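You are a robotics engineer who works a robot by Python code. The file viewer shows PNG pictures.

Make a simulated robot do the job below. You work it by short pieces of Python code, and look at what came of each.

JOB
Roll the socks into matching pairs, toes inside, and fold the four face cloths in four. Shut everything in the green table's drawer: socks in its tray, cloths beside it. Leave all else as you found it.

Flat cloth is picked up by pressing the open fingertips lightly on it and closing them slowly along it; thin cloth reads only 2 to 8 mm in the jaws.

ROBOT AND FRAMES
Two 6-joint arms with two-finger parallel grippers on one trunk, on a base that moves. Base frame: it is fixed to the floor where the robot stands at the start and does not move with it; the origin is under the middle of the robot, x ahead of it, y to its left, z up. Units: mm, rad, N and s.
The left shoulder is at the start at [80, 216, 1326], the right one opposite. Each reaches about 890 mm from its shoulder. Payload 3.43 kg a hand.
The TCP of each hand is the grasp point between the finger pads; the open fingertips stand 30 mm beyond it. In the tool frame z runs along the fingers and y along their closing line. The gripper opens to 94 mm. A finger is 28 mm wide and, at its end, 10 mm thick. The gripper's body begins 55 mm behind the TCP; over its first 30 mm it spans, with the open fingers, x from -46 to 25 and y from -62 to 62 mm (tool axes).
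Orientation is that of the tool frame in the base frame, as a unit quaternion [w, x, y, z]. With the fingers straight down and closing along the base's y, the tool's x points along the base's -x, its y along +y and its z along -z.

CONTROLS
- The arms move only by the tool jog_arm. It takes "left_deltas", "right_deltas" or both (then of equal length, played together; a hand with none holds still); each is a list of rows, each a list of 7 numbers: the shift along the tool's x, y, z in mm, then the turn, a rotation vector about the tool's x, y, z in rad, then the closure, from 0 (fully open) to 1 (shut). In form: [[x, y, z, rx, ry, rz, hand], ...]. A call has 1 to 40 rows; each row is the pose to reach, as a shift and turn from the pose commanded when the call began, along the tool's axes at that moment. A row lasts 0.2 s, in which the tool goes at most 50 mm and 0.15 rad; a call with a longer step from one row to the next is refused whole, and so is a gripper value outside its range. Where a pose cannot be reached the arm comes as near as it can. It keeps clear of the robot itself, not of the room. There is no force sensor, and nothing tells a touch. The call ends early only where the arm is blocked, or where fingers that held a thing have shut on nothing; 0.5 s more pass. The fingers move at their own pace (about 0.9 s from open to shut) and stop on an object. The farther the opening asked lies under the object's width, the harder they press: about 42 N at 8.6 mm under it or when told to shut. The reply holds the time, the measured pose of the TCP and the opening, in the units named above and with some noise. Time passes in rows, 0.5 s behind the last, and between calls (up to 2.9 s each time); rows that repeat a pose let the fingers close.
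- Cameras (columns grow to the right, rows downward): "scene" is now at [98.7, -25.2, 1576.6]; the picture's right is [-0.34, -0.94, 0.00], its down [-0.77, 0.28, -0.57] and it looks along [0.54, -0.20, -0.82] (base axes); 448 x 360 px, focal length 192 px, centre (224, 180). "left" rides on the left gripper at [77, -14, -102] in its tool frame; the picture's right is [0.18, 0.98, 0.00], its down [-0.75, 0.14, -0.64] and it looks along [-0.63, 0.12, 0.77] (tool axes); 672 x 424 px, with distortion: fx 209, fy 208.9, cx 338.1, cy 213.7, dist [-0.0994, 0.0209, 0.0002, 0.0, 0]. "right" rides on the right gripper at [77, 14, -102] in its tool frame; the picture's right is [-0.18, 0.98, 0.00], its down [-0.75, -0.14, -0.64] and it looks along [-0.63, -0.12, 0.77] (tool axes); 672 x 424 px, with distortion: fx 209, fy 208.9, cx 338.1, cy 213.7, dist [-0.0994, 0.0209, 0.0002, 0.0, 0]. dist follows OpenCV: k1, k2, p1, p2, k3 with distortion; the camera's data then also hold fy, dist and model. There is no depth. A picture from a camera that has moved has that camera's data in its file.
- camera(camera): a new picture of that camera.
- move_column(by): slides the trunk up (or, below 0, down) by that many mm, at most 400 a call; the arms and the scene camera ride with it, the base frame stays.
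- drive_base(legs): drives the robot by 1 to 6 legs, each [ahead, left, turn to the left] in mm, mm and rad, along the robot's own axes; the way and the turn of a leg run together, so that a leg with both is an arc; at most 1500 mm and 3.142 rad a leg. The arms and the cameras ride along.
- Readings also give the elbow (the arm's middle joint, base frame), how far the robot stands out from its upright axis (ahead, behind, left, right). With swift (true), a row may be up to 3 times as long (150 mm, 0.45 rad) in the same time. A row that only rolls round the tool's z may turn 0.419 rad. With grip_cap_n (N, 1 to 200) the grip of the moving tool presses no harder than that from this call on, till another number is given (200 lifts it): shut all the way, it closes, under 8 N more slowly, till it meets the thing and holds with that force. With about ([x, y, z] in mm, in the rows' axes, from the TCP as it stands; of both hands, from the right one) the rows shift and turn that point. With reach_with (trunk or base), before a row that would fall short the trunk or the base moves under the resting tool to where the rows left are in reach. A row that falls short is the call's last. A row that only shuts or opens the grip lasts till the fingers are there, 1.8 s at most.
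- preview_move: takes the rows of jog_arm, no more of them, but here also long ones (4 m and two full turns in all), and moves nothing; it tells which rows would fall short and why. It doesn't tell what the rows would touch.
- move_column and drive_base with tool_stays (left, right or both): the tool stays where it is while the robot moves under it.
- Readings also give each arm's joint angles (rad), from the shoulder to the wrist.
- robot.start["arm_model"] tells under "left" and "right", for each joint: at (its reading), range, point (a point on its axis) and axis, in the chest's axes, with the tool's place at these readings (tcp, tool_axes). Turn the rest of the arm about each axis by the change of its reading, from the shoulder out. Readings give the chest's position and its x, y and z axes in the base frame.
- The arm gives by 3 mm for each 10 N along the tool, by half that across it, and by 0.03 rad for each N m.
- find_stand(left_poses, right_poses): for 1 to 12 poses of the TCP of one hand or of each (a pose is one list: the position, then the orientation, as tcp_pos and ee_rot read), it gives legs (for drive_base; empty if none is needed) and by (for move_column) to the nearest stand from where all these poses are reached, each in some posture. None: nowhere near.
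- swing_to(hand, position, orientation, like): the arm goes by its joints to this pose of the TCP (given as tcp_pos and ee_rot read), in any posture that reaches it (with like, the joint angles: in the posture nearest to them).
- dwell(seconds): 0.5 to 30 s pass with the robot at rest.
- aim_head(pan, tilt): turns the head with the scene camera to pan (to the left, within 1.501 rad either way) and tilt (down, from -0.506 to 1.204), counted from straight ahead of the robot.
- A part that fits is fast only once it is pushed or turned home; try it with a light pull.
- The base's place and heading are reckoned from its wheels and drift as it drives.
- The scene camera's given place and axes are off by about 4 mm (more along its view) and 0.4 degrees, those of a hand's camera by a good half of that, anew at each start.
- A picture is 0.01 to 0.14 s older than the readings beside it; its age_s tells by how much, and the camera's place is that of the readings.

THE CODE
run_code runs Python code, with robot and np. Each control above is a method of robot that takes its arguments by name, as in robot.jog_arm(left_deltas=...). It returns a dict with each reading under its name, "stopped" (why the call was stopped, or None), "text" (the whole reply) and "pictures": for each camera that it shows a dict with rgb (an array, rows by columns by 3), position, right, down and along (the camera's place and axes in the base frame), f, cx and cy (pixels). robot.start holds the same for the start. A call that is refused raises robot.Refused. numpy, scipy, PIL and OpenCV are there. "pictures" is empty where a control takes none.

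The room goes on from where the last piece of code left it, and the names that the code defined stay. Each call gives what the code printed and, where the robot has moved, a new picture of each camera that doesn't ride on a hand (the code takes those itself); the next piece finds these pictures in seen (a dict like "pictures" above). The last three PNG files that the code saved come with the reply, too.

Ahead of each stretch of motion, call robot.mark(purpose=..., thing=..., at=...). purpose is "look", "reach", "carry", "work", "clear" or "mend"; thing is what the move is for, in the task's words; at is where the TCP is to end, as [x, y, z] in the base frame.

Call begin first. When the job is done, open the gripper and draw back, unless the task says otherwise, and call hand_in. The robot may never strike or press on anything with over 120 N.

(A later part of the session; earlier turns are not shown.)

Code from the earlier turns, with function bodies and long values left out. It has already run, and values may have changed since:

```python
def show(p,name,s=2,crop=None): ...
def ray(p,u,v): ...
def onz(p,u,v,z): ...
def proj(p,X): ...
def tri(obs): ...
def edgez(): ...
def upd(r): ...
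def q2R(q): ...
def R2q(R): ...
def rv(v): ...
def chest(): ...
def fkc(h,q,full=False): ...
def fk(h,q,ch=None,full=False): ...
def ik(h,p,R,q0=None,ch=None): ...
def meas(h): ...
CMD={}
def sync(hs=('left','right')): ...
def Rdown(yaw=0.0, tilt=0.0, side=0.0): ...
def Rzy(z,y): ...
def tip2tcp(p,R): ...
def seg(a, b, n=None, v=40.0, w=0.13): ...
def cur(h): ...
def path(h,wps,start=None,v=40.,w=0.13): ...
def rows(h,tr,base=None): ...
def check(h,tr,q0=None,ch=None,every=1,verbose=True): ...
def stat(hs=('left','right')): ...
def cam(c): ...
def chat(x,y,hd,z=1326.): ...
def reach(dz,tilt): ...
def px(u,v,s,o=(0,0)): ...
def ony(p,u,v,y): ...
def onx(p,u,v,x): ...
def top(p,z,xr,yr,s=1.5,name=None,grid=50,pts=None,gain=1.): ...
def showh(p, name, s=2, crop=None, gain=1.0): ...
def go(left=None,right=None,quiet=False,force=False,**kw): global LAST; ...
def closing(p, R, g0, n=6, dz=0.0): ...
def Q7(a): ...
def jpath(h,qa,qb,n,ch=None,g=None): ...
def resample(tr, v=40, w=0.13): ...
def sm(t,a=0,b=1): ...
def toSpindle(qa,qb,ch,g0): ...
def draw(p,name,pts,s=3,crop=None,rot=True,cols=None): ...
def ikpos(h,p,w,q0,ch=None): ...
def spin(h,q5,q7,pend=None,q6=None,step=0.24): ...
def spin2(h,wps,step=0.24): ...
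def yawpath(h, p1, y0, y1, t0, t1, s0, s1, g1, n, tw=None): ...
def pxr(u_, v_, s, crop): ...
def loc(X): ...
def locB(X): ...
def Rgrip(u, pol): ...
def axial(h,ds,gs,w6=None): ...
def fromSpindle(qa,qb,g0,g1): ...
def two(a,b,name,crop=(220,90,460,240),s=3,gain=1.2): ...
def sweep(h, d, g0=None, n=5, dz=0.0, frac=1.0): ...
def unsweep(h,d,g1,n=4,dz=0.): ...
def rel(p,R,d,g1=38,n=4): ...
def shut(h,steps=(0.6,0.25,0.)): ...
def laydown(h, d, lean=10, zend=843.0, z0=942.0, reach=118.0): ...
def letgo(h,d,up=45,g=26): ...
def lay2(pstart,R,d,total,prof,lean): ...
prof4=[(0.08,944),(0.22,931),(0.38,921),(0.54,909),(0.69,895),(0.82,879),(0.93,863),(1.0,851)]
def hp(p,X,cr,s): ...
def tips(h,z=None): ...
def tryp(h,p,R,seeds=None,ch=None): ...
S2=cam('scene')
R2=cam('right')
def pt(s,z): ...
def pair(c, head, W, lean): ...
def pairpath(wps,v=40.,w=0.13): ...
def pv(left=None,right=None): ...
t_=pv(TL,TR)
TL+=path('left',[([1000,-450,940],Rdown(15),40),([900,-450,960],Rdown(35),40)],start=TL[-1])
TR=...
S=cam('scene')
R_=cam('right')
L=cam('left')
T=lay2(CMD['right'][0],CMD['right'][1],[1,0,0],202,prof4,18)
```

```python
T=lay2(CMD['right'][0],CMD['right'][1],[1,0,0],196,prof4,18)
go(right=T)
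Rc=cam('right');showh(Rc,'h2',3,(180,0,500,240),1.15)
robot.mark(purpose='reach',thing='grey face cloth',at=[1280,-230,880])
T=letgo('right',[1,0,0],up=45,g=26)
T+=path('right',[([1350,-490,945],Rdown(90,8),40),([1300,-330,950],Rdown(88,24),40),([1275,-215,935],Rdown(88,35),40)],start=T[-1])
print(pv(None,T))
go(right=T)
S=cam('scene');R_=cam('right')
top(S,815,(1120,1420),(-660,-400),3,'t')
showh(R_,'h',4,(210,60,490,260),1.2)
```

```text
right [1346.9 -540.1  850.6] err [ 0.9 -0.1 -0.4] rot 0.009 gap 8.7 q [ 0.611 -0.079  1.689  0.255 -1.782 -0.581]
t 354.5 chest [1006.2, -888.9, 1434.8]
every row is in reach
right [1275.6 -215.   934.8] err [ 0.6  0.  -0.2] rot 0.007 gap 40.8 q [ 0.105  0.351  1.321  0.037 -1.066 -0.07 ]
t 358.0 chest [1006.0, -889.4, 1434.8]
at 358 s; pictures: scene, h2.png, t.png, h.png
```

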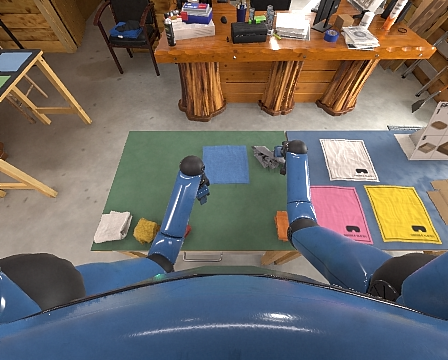

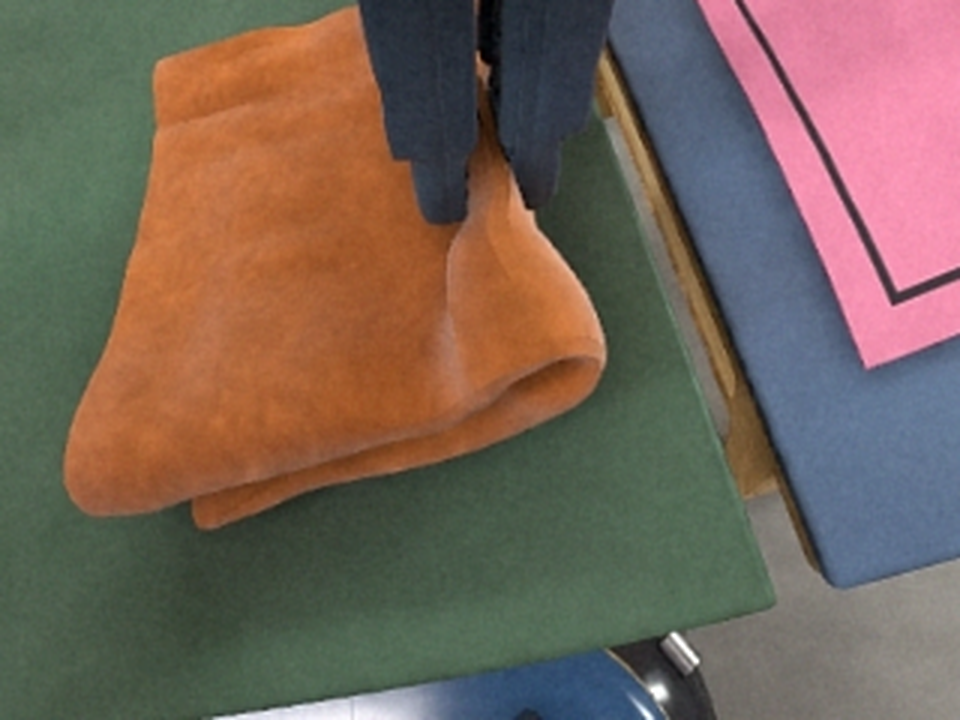

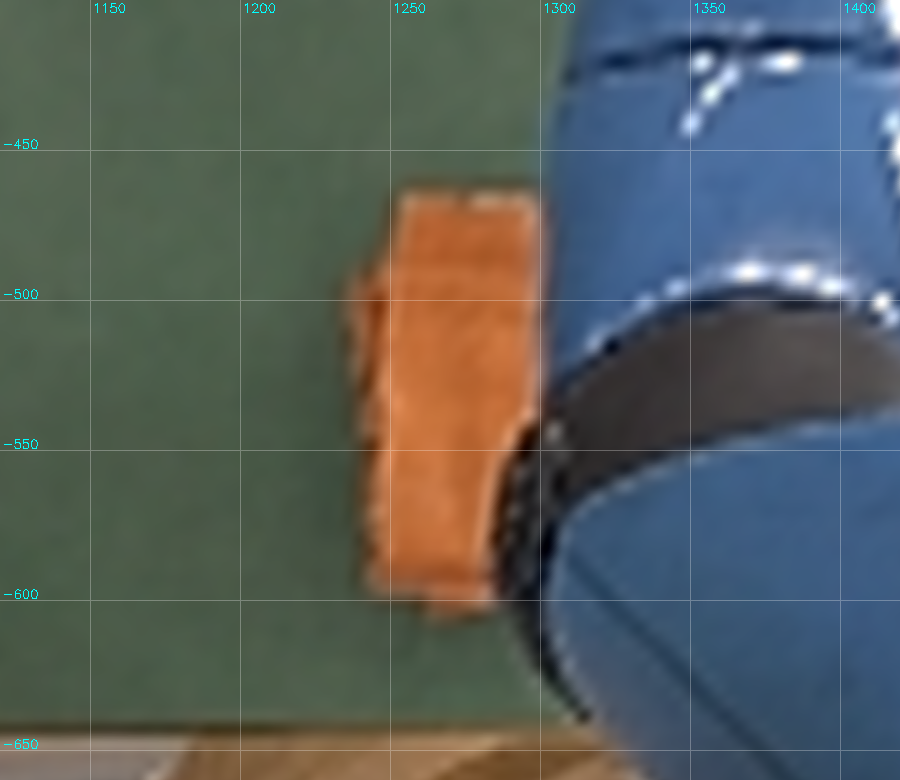

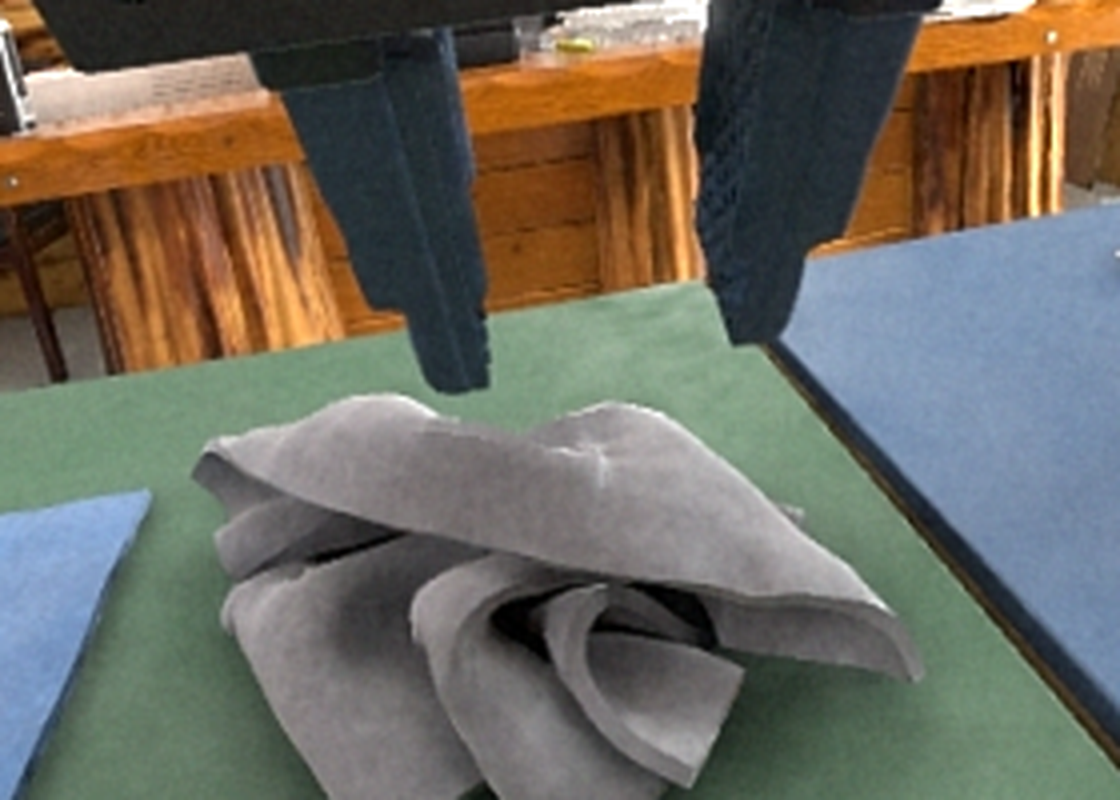

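```python
GR=R_
showh(R_,'h',5,(230,10,470,190),1.3)
show(S,'s',14,(245,135,300,180))
top(R_,825,(1130,1400),(-290,-30),4,'t',gain=1.3)
print(R_['position'],S['position'])
```

```text
[1255.7 -335.4  974.7] [1005.8 -792.5 1679.2]
at 358 s; pictures: h.png, s.png, t.png
```

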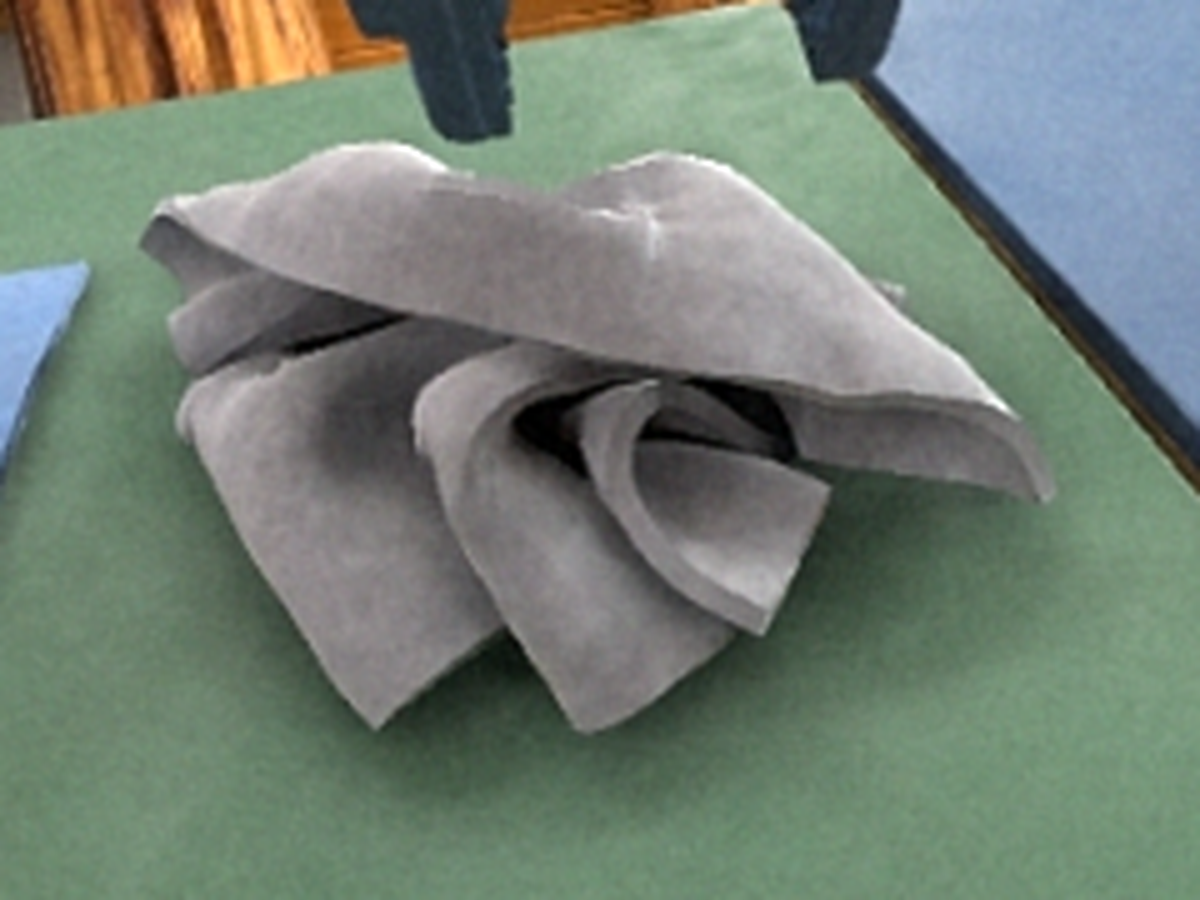

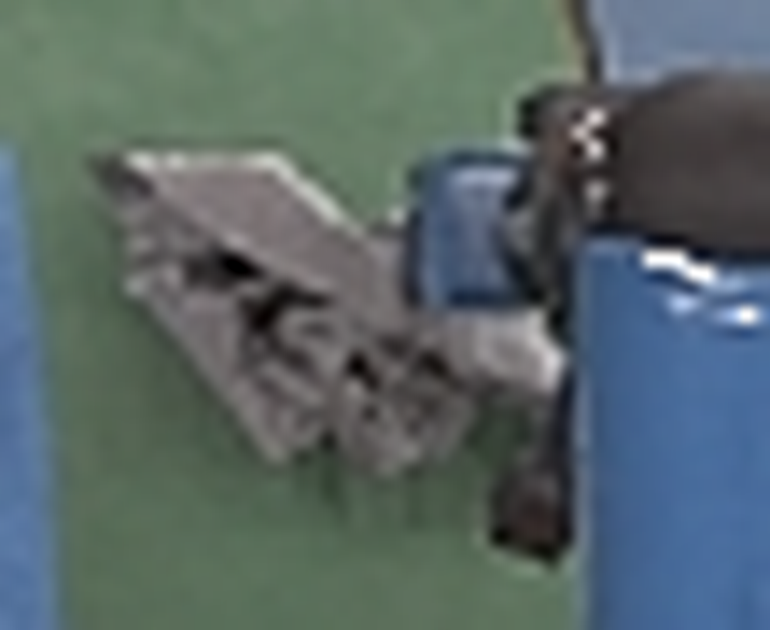

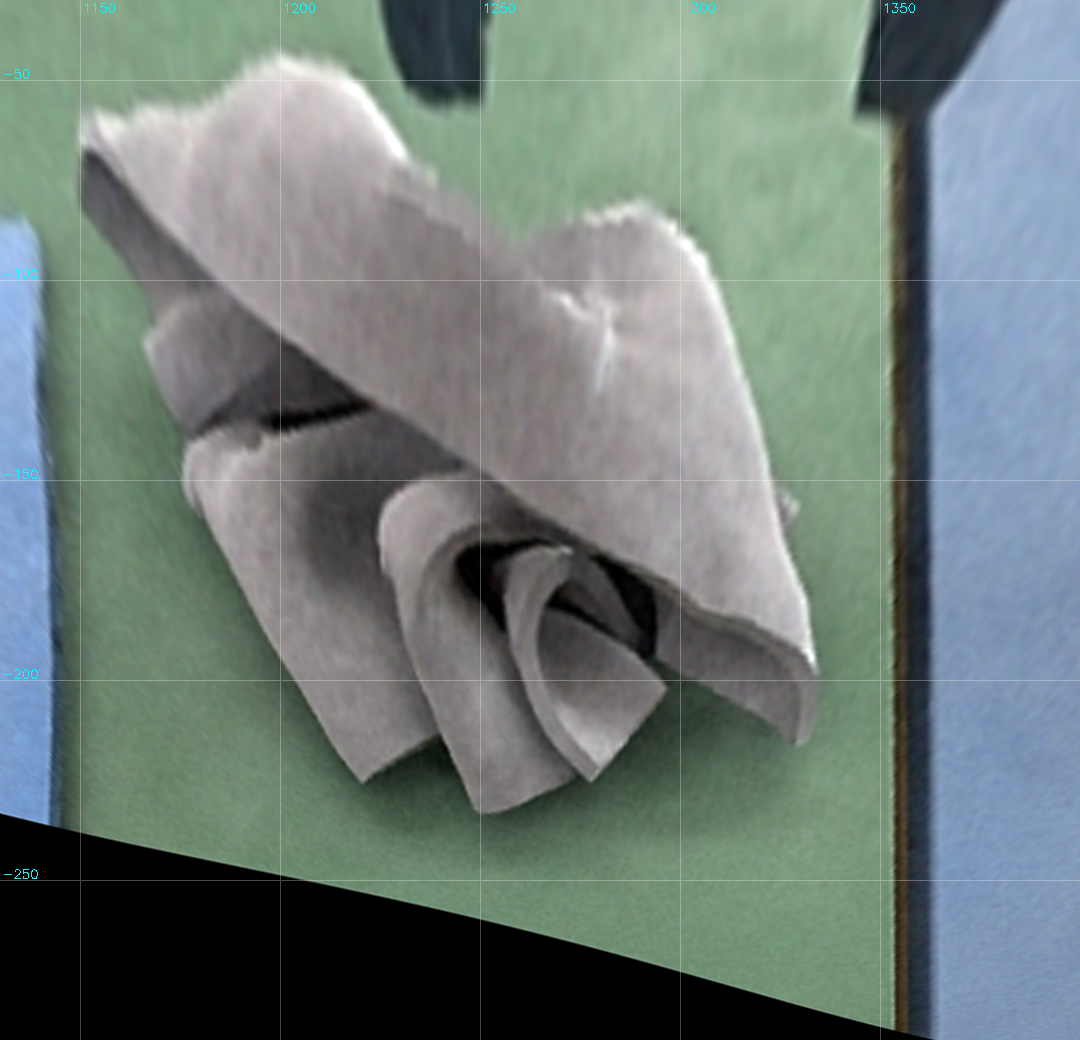

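```python
c2=(10,70,200,200)
showh(R2,'h',6,c2,1.4)
show(S2,'s',16,(245,135,300,180))
```

```text
at 358 s; pictures: h.png, s.png
```

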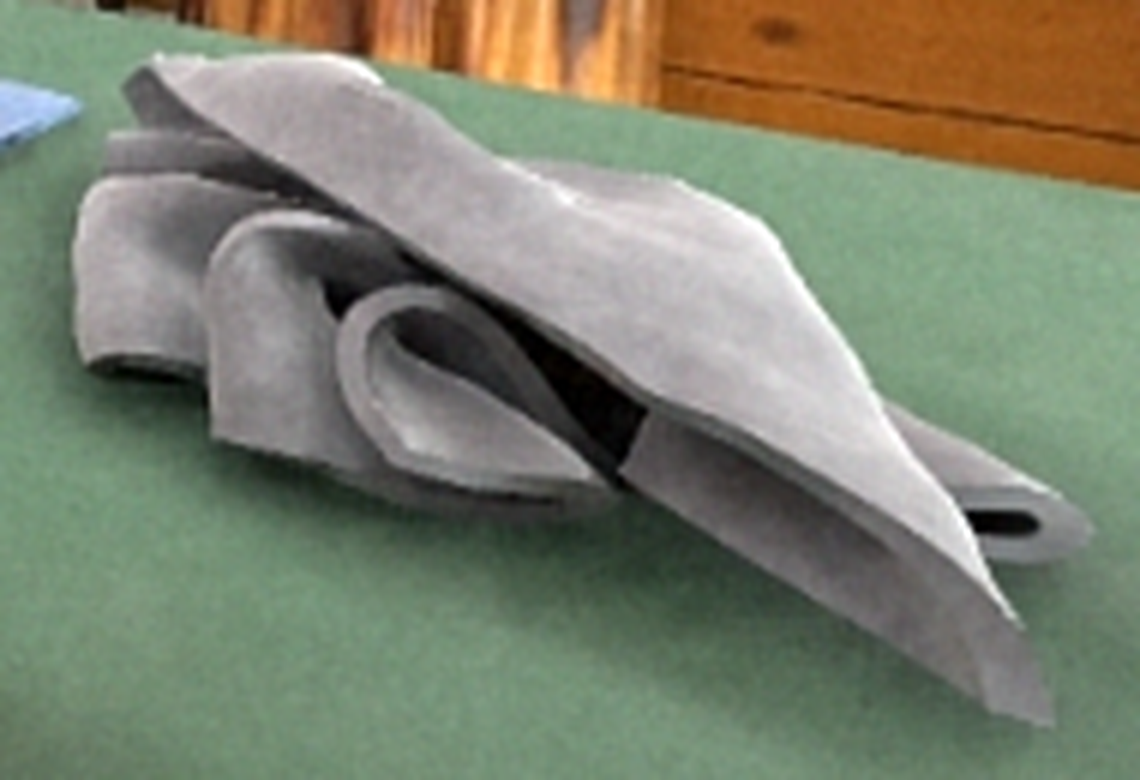

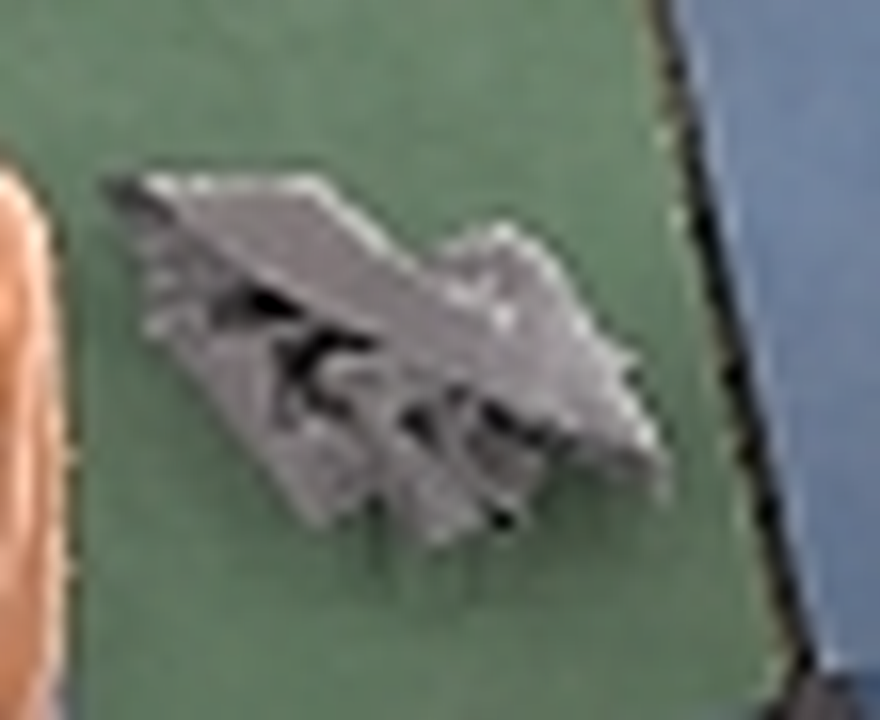

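```python
cg=(230,10,470,190)
def g3(a,b,s=None):
    o=[(GR,*pxr(*a,5,cg)),(R2,*pxr(*b,6,c2))]
    if s: o.append((S2,*px(*s,16,(245,135))))
    return tri(o)
print('K',g3((1043,500),(1025,718),(662,495)))
print('bend',g3((1010,412),(1005,610),(655,450)))
print('lower',g3((800,460),(622,472)))
print('upper',g3((850,397),(720,420)),g3((780,385),(640,392)))
print('M',g3((765,632),(400,470)))
print('M2',g3((828,488),(600,485)))
print('N',g3((375,728),(88,365),(320,528)))
print('O',g3((590,732),(215,438),(435,548)))
print('lefttip',g3((142,242),(125,90),(105,188)))
print('leftbend',g3((165,205),(155,60),(145,180)))
```

```text
K (array([1337.6, -204.3,  810.3]), [1.2, 1.3, 2.3])
bend (array([1334.8, -193.6,  821. ]), [0.9, 2.4, 1.6])
lower (array([1296.2, -184.4,  813.6]), [0.2, 0.2])
upper (array([1306.1, -188. ,  830.8]), [1.0, 1.0]) (array([1295.2, -177.9,  826.9]), [0.1, 0.1])
M (array([1278.2, -222.3,  820. ]), [1.0, 1.0])
M2 (array([1297.4, -196.5,  817.2]), [1.2, 1.2])
N (array([1219.6, -220.5,  815.1]), [2.3, 2.0, 1.6])
O (array([1253.2, -233.1,  820.6]), [3.6, 3.5, 3.9])
lefttip (array([1154.5,  -88.8,  829.5]), [0.8, 2.3, 2.2])
leftbend (array([1166.2,  -96.6,  843.6]), [1.1, 1.6, 2.0])
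at 358 s; pictures: none, as the robot has not moved
```

```python
K=np.array([1338.,-204,0]);e=np.array([np.cos(np.radians(153)),np.sin(np.radians(153)),0]);hh=np.array([np.cos(np.radians(63)),np.sin(np.radians(63)),0])
RK=Rdown(153,0,-40);print(RK[:,2].round(2))
def kp(s,i,z): T=K+e*s+hh*i;T[2]=z;return T-RK[:,2]*30
print(kp(31,21,827.5))
robot.mark(purpose='reach',thing='grey face cloth: its free corner',at=kp(31,21,827.5).round().tolist())
T=path('right',[(kp(31,-14,862),RK,25),(kp(31,-4,837),RK,25,2)],w=0.145)
T2=path('right',[(kp(31,9,830),RK,25,1),(kp(31,21,827.5),RK,25,1)],start=T[-1])
check('right',T+T2);t_=pv(None,T+T2);print(t_)
if 'every row' in t_:
    go(right=T)
    R_=cam('right');showh(R_,'h',5,(230,70,450,240),1.3)
```

```text
[ 0.29  0.57 -0.77]
[1311.158 -188.397  850.481]
right n 13 maxerr 0.0 at 12 min [ 0.03  0.35  0.74 -0.44 -1.06 -0.98] max [ 0.1   0.52  1.3   0.   -0.65 -0.19] end [ 0.06  0.52  0.74 -0.44 -0.65 -0.89] maxstep 0.12
every row is in reach
right [1300.5 -211.   859.2] err [ 0.7 -0.3 -0.8] rot 0.007 gap 24.9 q [ 0.04   0.408  0.96  -0.408 -0.764 -0.929]
t 360.8 chest [1006.0, -889.0, 1434.8]
at 361 s; pictures: scene, h.png
```

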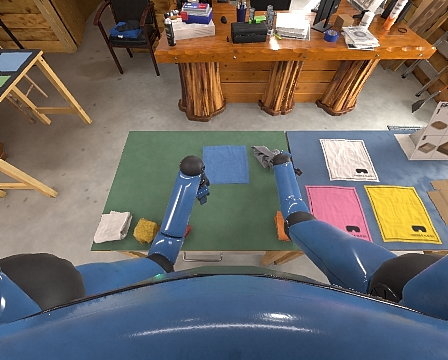

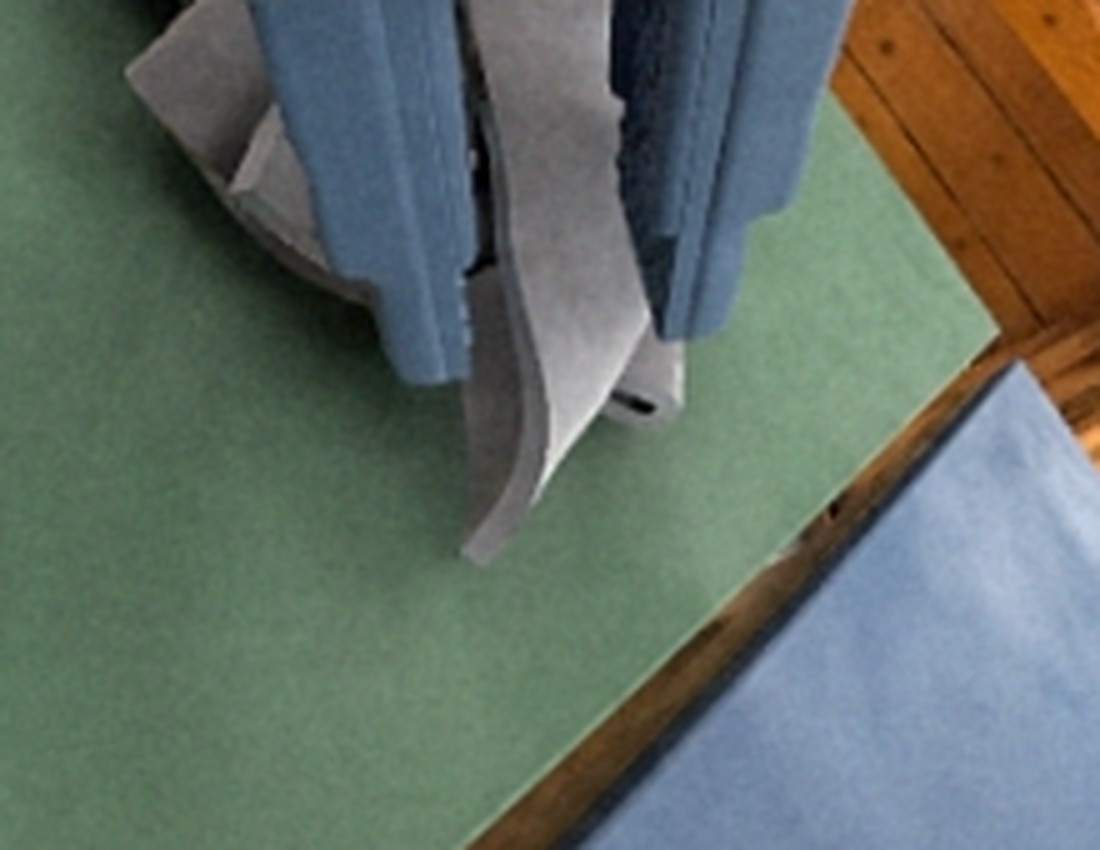

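```python
ch_=(230,70,450,240)
print('K',tri([(R_,*pxr(474,556,5,ch_)),(GR,*pxr(1043,500,5,cg))]))
print('lower',tri([(R_,*pxr(466,278,5,ch_)),(GR,*pxr(800,460,5,cg))]))
for nm,X in(('K',[1337.6,-204.3,810.3]),('bend',[1334.8,-193.6,821]),('upper',[1306.1,-188,830.8]),('up2',[1295.2,-177.9,826.9]),('lower',[1296.2,-184.4,813.6])):
    p,R=CMD['right'];print(nm,np.round(hp(R_,X,ch_,5)),(R.T@(np.array(X)-p)).round(1))
go(right=T2)
R3=cam('right');showh(R3,'h',5,ch_,1.3)
```

```text
K (array([1333.9, -208.7,  814. ]), [1.4, 1.4])
lower (array([1295.5, -187.6,  817.5]), [0.1, 0.1])
K [503. 576.] [30.8 14.4 52.7]
bend [584. 504.] [23.4  1.2 49.9]
upper [551. 297.] [-4.7  1.1 37.2]
up2 [539. 240.] [-19.    0.5  42.8]
lower [469. 293.] [-15.1  13.1  49.5]
right [1312.6 -188.7  849.7] err [ 1.4 -0.3 -0.8] rot 0.007 gap 24.9 q [ 0.063  0.524  0.735 -0.443 -0.656 -0.89 ]
t 361.7 chest [1005.9, -889.3, 1434.8]
at 362 s; pictures: scene, h.png
```

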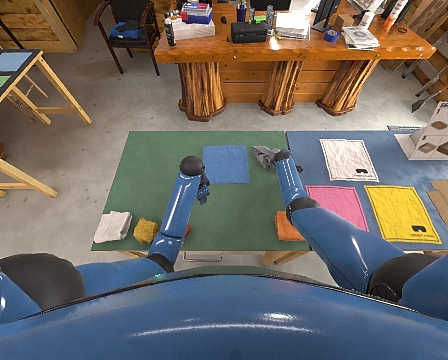

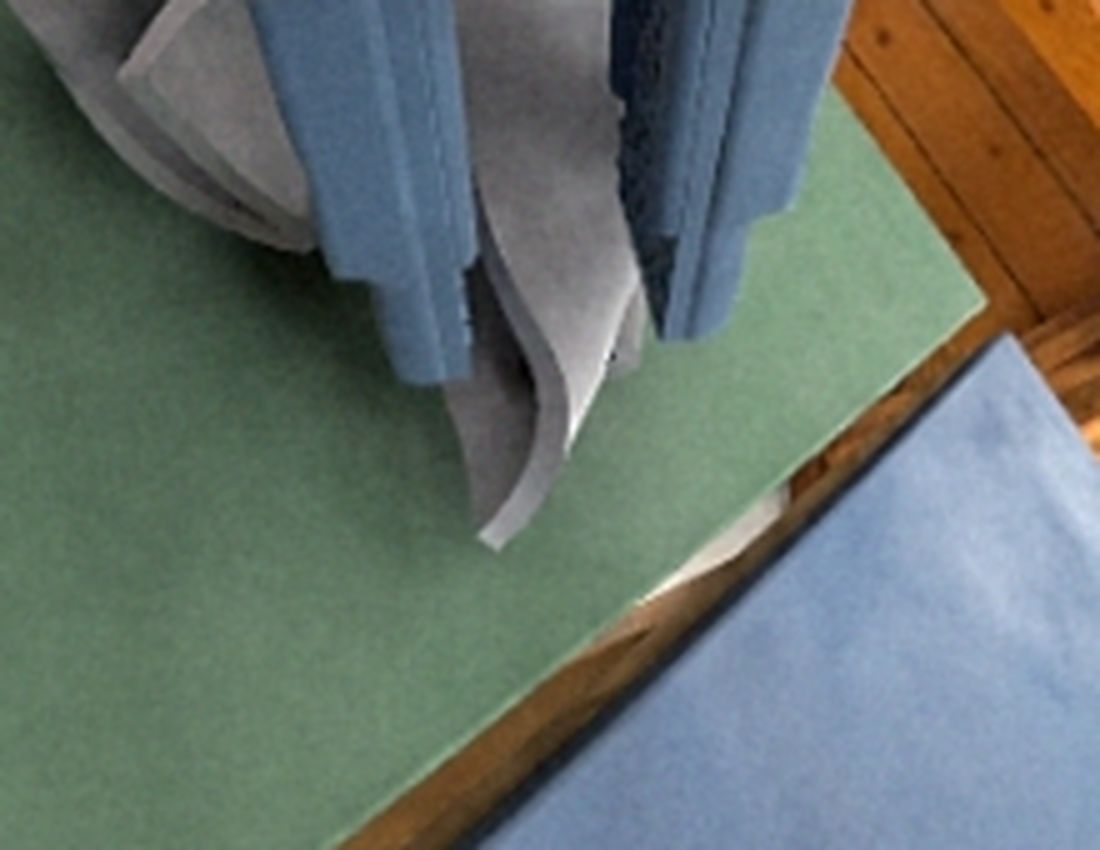

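```python
p,R=CMD['right'];c_=hh*np.cos(np.radians(40))+np.array([0,0,np.sin(np.radians(40))])
p1=p+R[:,2]*6.5
T=[(p1,R,25.),(p1-c_*3+R[:,2]*0.3,R,17.),(p1-c_*6.2,R,9.),(p1-c_*9.4,R,0.),(p1-c_*9.4,R,0.)]
go(right=T)
R3=cam('right');showh(R3,'h',5,ch_,1.3)
```

```text
right [1310.7 -191.2  838.4] err [ 0.9 -0.1 -1.1] rot 0.004 gap 2.7 q [ 0.059  0.534  0.677 -0.476 -0.609 -0.845]
t 363.5 chest [1005.9, -888.9, 1434.8]
at 364 s; pictures: scene, h.png
```

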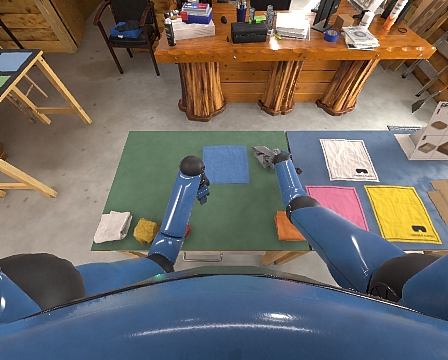

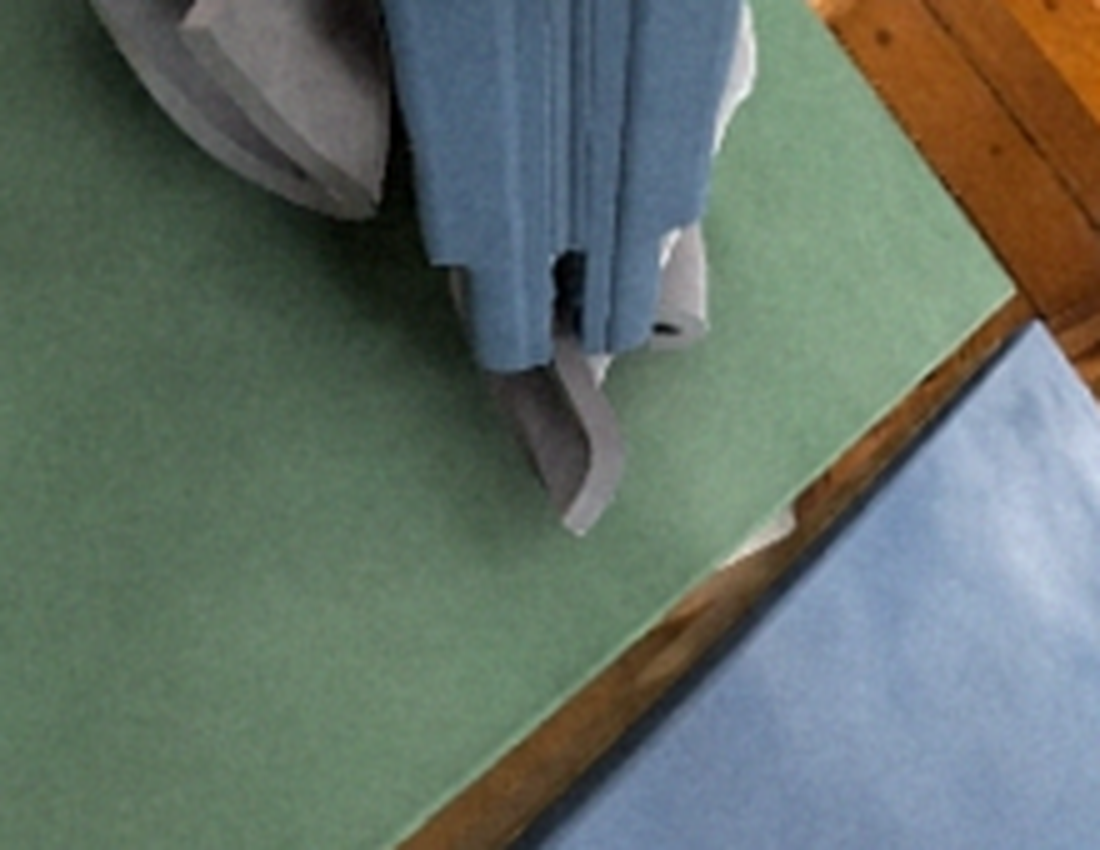

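```python
robot.mark(purpose='work',thing='grey face cloth: lift by a corner to open it',at=[1130,-430,1170])
TR=path('right',[([1308,-202,865],Rdown(154,0,-40),0,1),([1295,-255,955],Rdown(158,-4,-42),0),([1235,-355,1085],Rdown(170,-10,-50),0),([1130,-430,1170],Rdown(180,-12,-58),0)],v=36)
n=len(TR)
TL=path('left',[([900,-430,955],Rdown(8,50),60,n)])
check('right',TR);check('left',TL);t_=pv(TL,TR);print(t_)
if 'every row' in t_:
    go(left=TL,right=TR)
    S=cam('scene');R_=cam('right');L=cam('left')
    show(S,'s',7,(180,110,320,250))
    showh(L,'h',2,None,1.15);showh(R_,'h2',2,None,1.25)
```

```text
right n 14 maxerr 0.0 at 0 min [-0.57 -0.1   0.94 -0.67 -1.55 -1.25] max [ 0.06  0.43  2.48 -0.35 -0.75 -0.98] end [-0.57 -0.09  2.48 -0.67 -1.55 -1.18] maxstep 0.24
left n 14 maxerr 0.0 at 13 min [-0.27 -0.01  1.72  0.05 -1.93 -1.44] max [ 0.12  0.07  1.92  0.88 -1.66 -0.7 ] end [ 0.12  0.01  1.72  0.88 -1.66 -1.44] maxstep 0.07
every row is in reach
left [ 899.9 -429.6  954.1] err [-0.1  0.4 -0.9] rot 0.009 gap 58.8 q [ 0.126  0.017  1.709  0.881 -1.669 -1.442]
right [1129.8 -429.7 1169.3] err [-0.2  0.3 -0.7] rot 0.003 gap 2.4 q [-0.571 -0.093  2.475 -0.679 -1.548 -1.175]
t 367.1 chest [1006.3, -889.0, 1434.8]
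at 369 s; pictures: scene, s.png, h.png, h2.png
```

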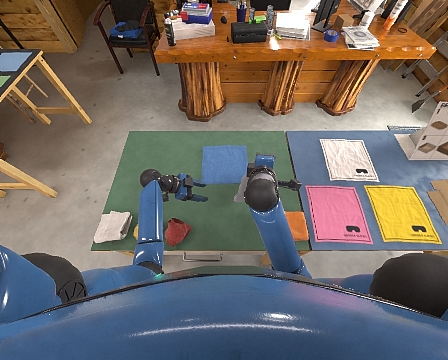

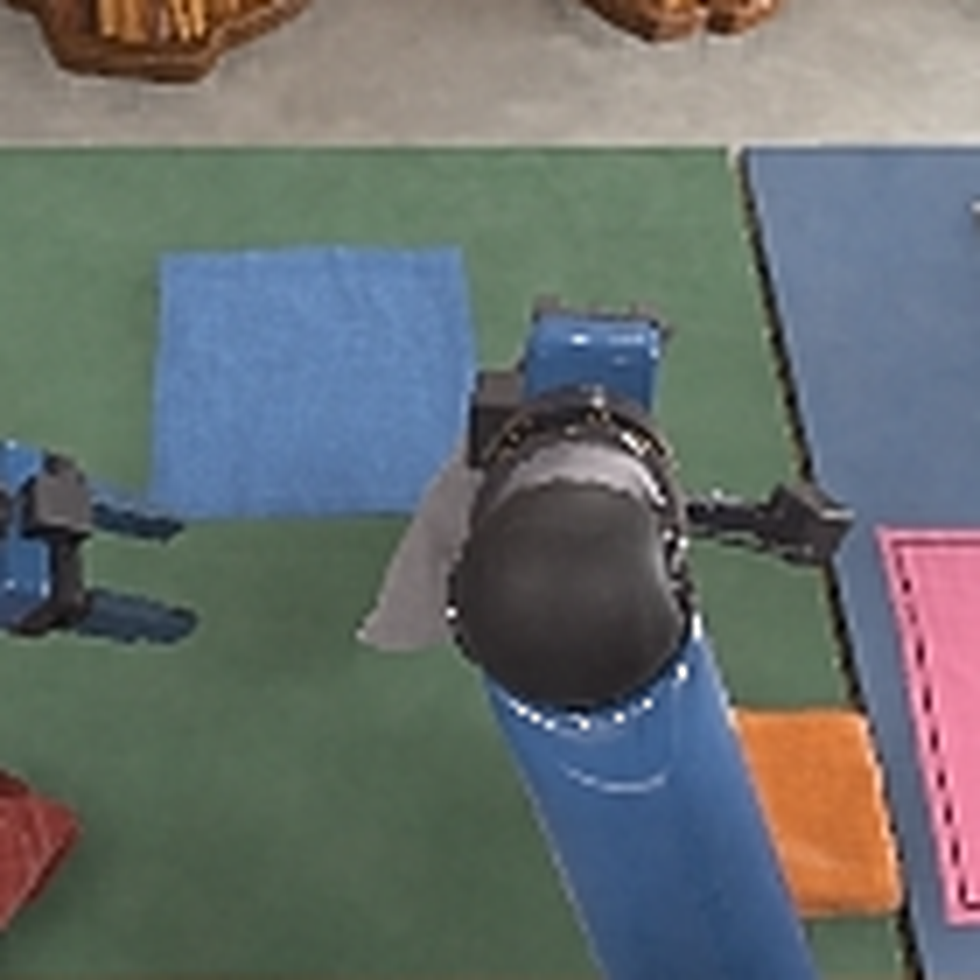

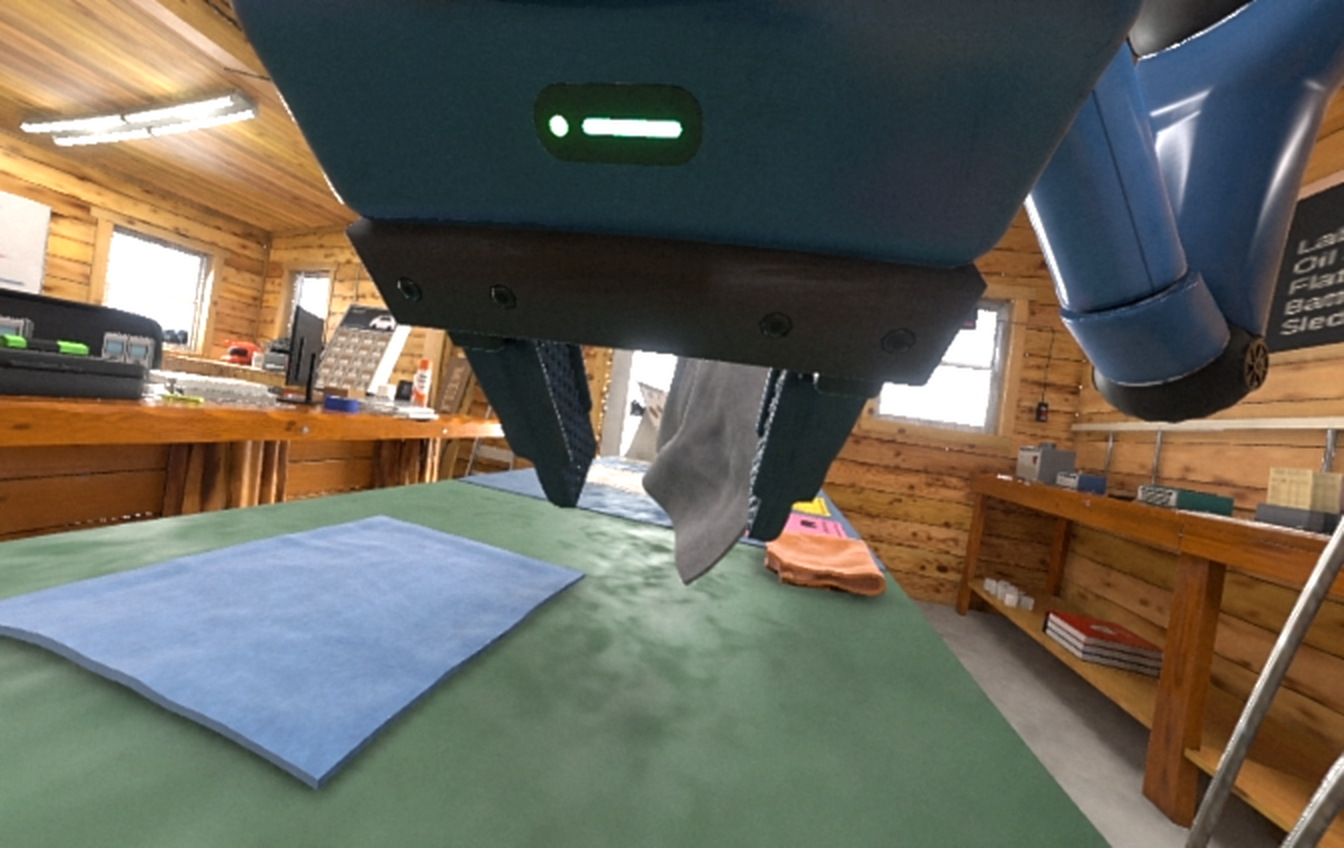

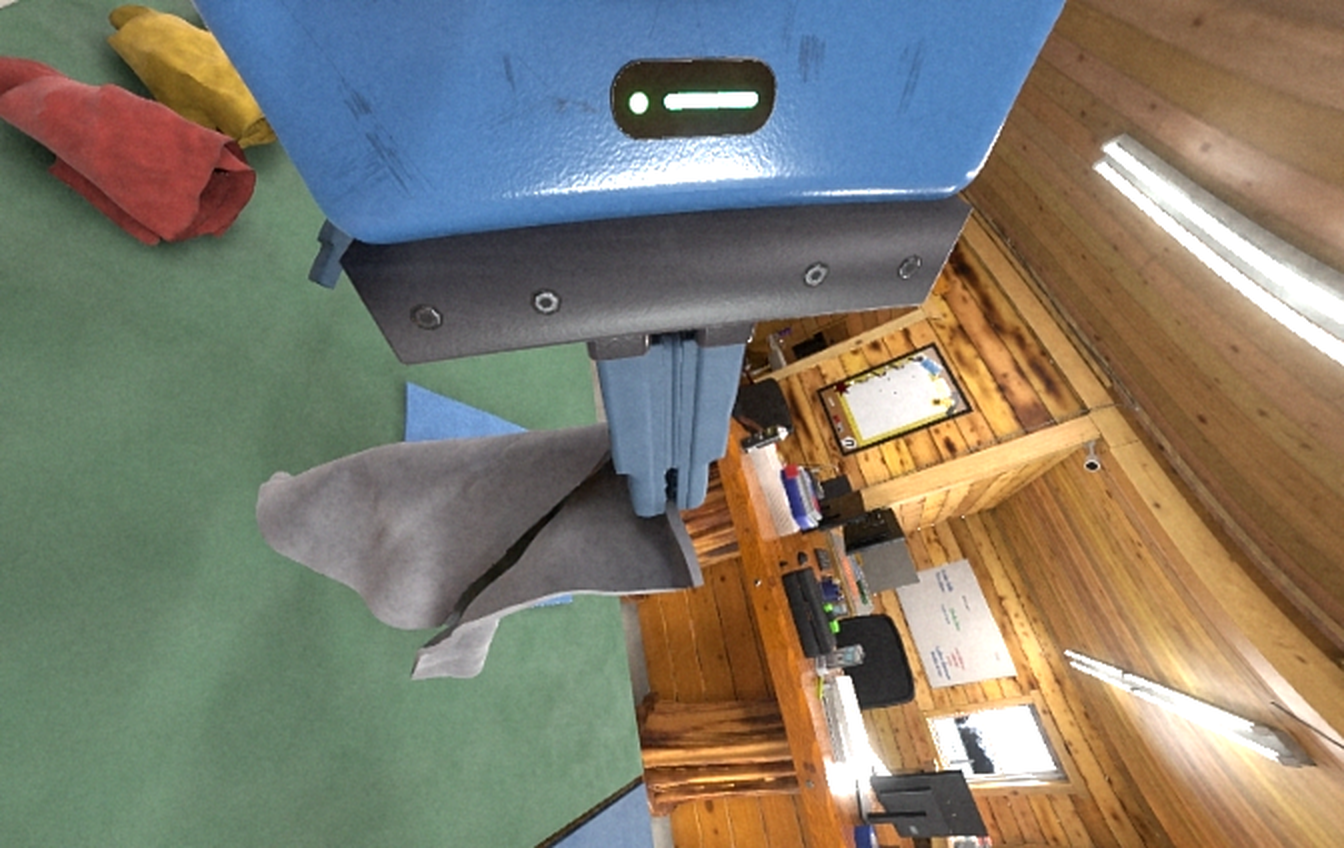

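```python
S2=cam('scene');R2=cam('right');L2=cam('left')
c_r=(305,70,555,230);c_l=(270,120,370,260)
showh(R2,'h2',5,c_r,1.4);showh(L2,'h',7,c_l,1.6)
p,R=CMD['right'];tipK=p+R[:,2]*26;print(tipK.round(),R2['position'],L2['position'])
for uv in((440,630),(415,677),(485,672),(275,474),(258,515),(400,627),(697,585)):
    o,d=ray(R2,*pxr(*uv,2,(0,0,672,424)))
    print(uv,[ ((o+d*t).round().tolist(),int(np.linalg.norm(o+d*t-tipK))) for t in(130,220,260,300,350)])
```

```text
[1135. -408. 1157.] [1182.6 -535.2 1218.5] [ 775.6 -462.   959.7]
(440, 630) [([1173.0, -463.0, 1111.0], 80), ([1167.0, -413.0, 1036.0], 124), ([1164.0, -391.0, 1003.0], 157), ([1161.0, -369.0, 970.0], 192), ([1157.0, -341.0, 928.0], 238)]
(415, 677) [([1183.0, -468.0, 1107.0], 90), ([1184.0, -421.0, 1031.0], 135), ([1184.0, -400.0, 996.0], 167), ([1185.0, -379.0, 962.0], 202), ([1185.0, -353.0, 920.0], 248)]
(485, 672) [([1185.0, -454.0, 1117.0], 78), ([1186.0, -398.0, 1047.0], 121), ([1187.0, -373.0, 1015.0], 154), ([1188.0, -348.0, 984.0], 190), ([1188.0, -317.0, 945.0], 236)]
(275, 474) [([1136.0, -503.0, 1101.0], 109), ([1104.0, -480.0, 1020.0], 157), ([1090.0, -470.0, 984.0], 188), ([1076.0, -460.0, 948.0], 222), ([1058.0, -448.0, 903.0], 267)]
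(258, 515) [([1145.0, -503.0, 1098.0], 111), ([1120.0, -481.0, 1015.0], 160), ([1108.0, -471.0, 978.0], 191), ([1097.0, -461.0, 941.0], 225), ([1083.0, -449.0, 894.0], 270)]
(400, 627) [([1172.0, -471.0, 1106.0], 88), ([1164.0, -427.0, 1028.0], 133), ([1160.0, -407.0, 993.0], 165), ([1157.0, -388.0, 959.0], 200), ([1153.0, -363.0, 915.0], 246)]
(697, 585) [([1172.0, -418.0, 1164.0], 38), ([1164.0, -336.0, 1126.0], 83), ([1161.0, -300.0, 1110.0], 120), ([1157.0, -264.0, 1093.0], 159), ([1153.0, -219.0, 1072.0], 208)]
at 374 s; pictures: h2.png, h.png
```

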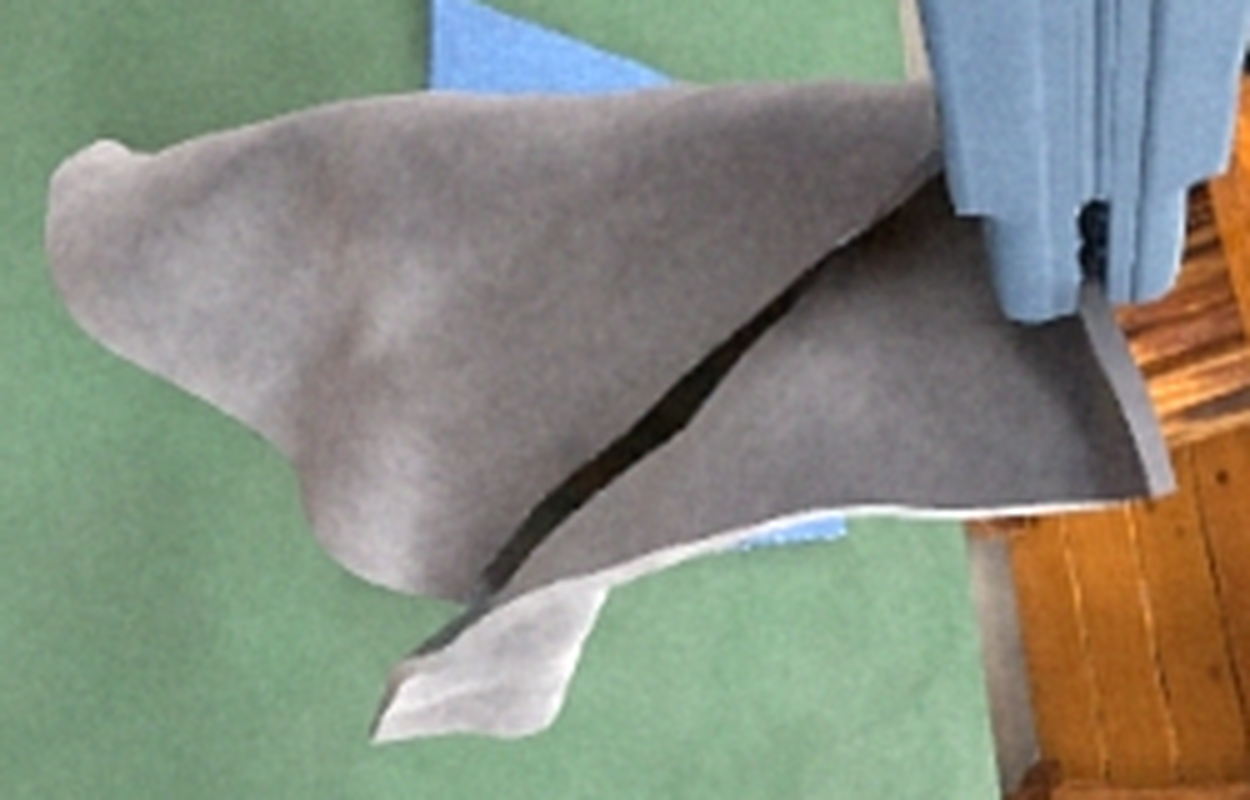

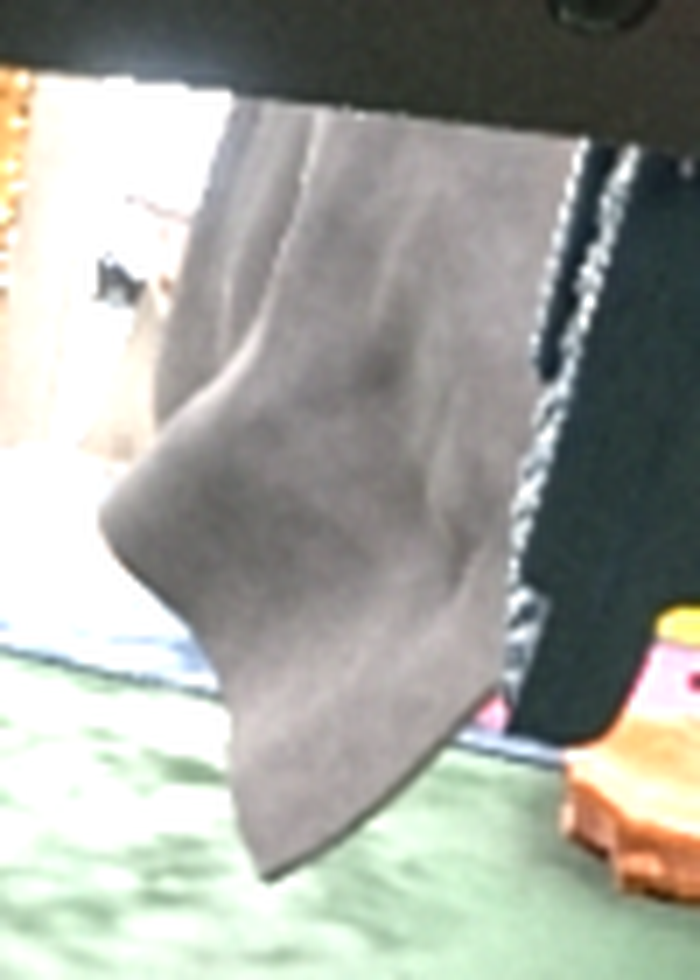

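```python
robot.mark(purpose='work',thing='grey face cloth: trail it onto the table to free two corners',at=[1205,-440,850])
Y=-450
TR=path('right',[([1020,-440,1172],Rdown(222,-8,-56),0),([905,Y,1160],Rdown(266,-4,-54),0)],w=0.14)
n1=len(TR)
TR+=path('right',[([912,Y,1128],Rdown(268,-3,-52),0),([945,Y,1098],Rdown(268,-2,-50),0),([995,Y,1068],Rdown(268,0,-47),0),([1050,Y,1030],Rdown(268,0,-43),0),([1105,Y,982],Rdown(268,0,-39),0),([1152,Y,928],Rdown(268,0,-34),0),([1185,Y,882],Rdown(268,0,-30),0),([1205,Y,850],Rdown(268,0,-27),0)],start=TR[-1])
TL=path('left',[([735,-400,955],Rdown(10,20),36,6)])
check('right',TR);check('left',TL);t_=pv(TL,TR);print(n1,len(TR),t_)
```

```text
right n 26 maxerr 48.1 at 25 min [-0.56 -0.12  1.61 -0.56 -1.83 -3.  ] max [ 0.11  0.21  2.52  0.81 -1.43 -1.25] end [ 0.11  0.    1.61  0.37 -1.63 -3.  ] maxstep 0.14
left n 6 maxerr 0.0 at 0 min [ 0.16  0.04  1.7   0.37 -1.91 -1.58] max [ 0.3   0.18  1.74  0.8  -1.73 -1.44] end [ 0.3   0.18  1.7   0.37 -1.91 -1.58] maxstep 0.09
12 26 right hand would fall short: row 23, 24, 25, 26 (row 23: joint 6 at its end (1 is at the shoulder); short by 37.0 mm and 0.035 rad; another posture of the arm reaches the last pose; with reach_with the robot looks for a place from which the rows are in reach)
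at 375 s; pictures: scene
```

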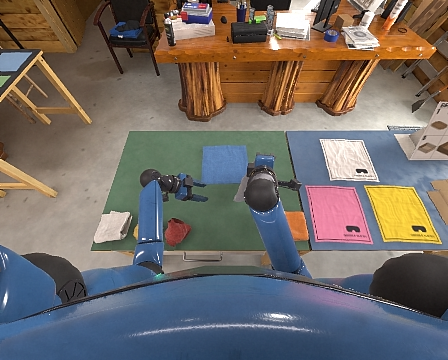

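```python
Y=-460
TR=path('right',[([1020,-445,1172],Rdown(208,-6,-56),0),([905,Y,1160],Rdown(236,0,-54),0)],w=0.14)
TR+=path('right',[([912,Y,1128],Rdown(238,2,-52),0),([945,Y,1098],Rdown(240,4,-50),0),([995,Y,1068],Rdown(241,6,-47),0),([1050,Y,1030],Rdown(242,7,-43),0),([1105,Y+3,982],Rdown(243,7,-39),0),([1150,Y+6,928],Rdown(244,6,-34),0),([1181,Y+9,882],Rdown(245,4,-30),0),([1200,Y+10,848],Rdown(245,2,-27),0)],start=TR[-1])
TL=path('left',[([735,-400,955],Rdown(10,20),36,6)])
check('right',TR);t_=pv(TL,TR);print(t_)
if 'every row' in t_:
    go(left=TL,right=TR)
    S=cam('scene');R_=cam('right');L=cam('left')
    top(S,810,(830,1330),(-640,-280),2.4,'t')
    showh(R_,'h',2,None,1.2);showh(L,'h2',3,(130,80,450,300),1.2)
```

```text
right n 24 maxerr 0.0 at 10 min [-0.61 -0.1   1.62 -0.59 -1.68 -2.94] max [ 0.2   0.08  2.51  0.68 -1.45 -1.23] end [ 0.2  -0.06  1.62  0.47 -1.49 -2.94] maxstep 0.10
every row is in reach
left [ 735.2 -399.   953.2] err [ 0.2  1.  -1.8] rot 0.008 gap 35.7 q [ 0.302  0.188  1.686  0.372 -1.906 -1.587]
right [1200.9 -449.8  846.3] err [ 0.9  0.2 -1.7] rot 0.006 gap 2.4 q [ 0.204 -0.061  1.616  0.466 -1.484 -2.943]
t 383.0 chest [1006.2, -888.7, 1434.8]
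at 383 s; pictures: scene, t.png, h.png, h2.png
```

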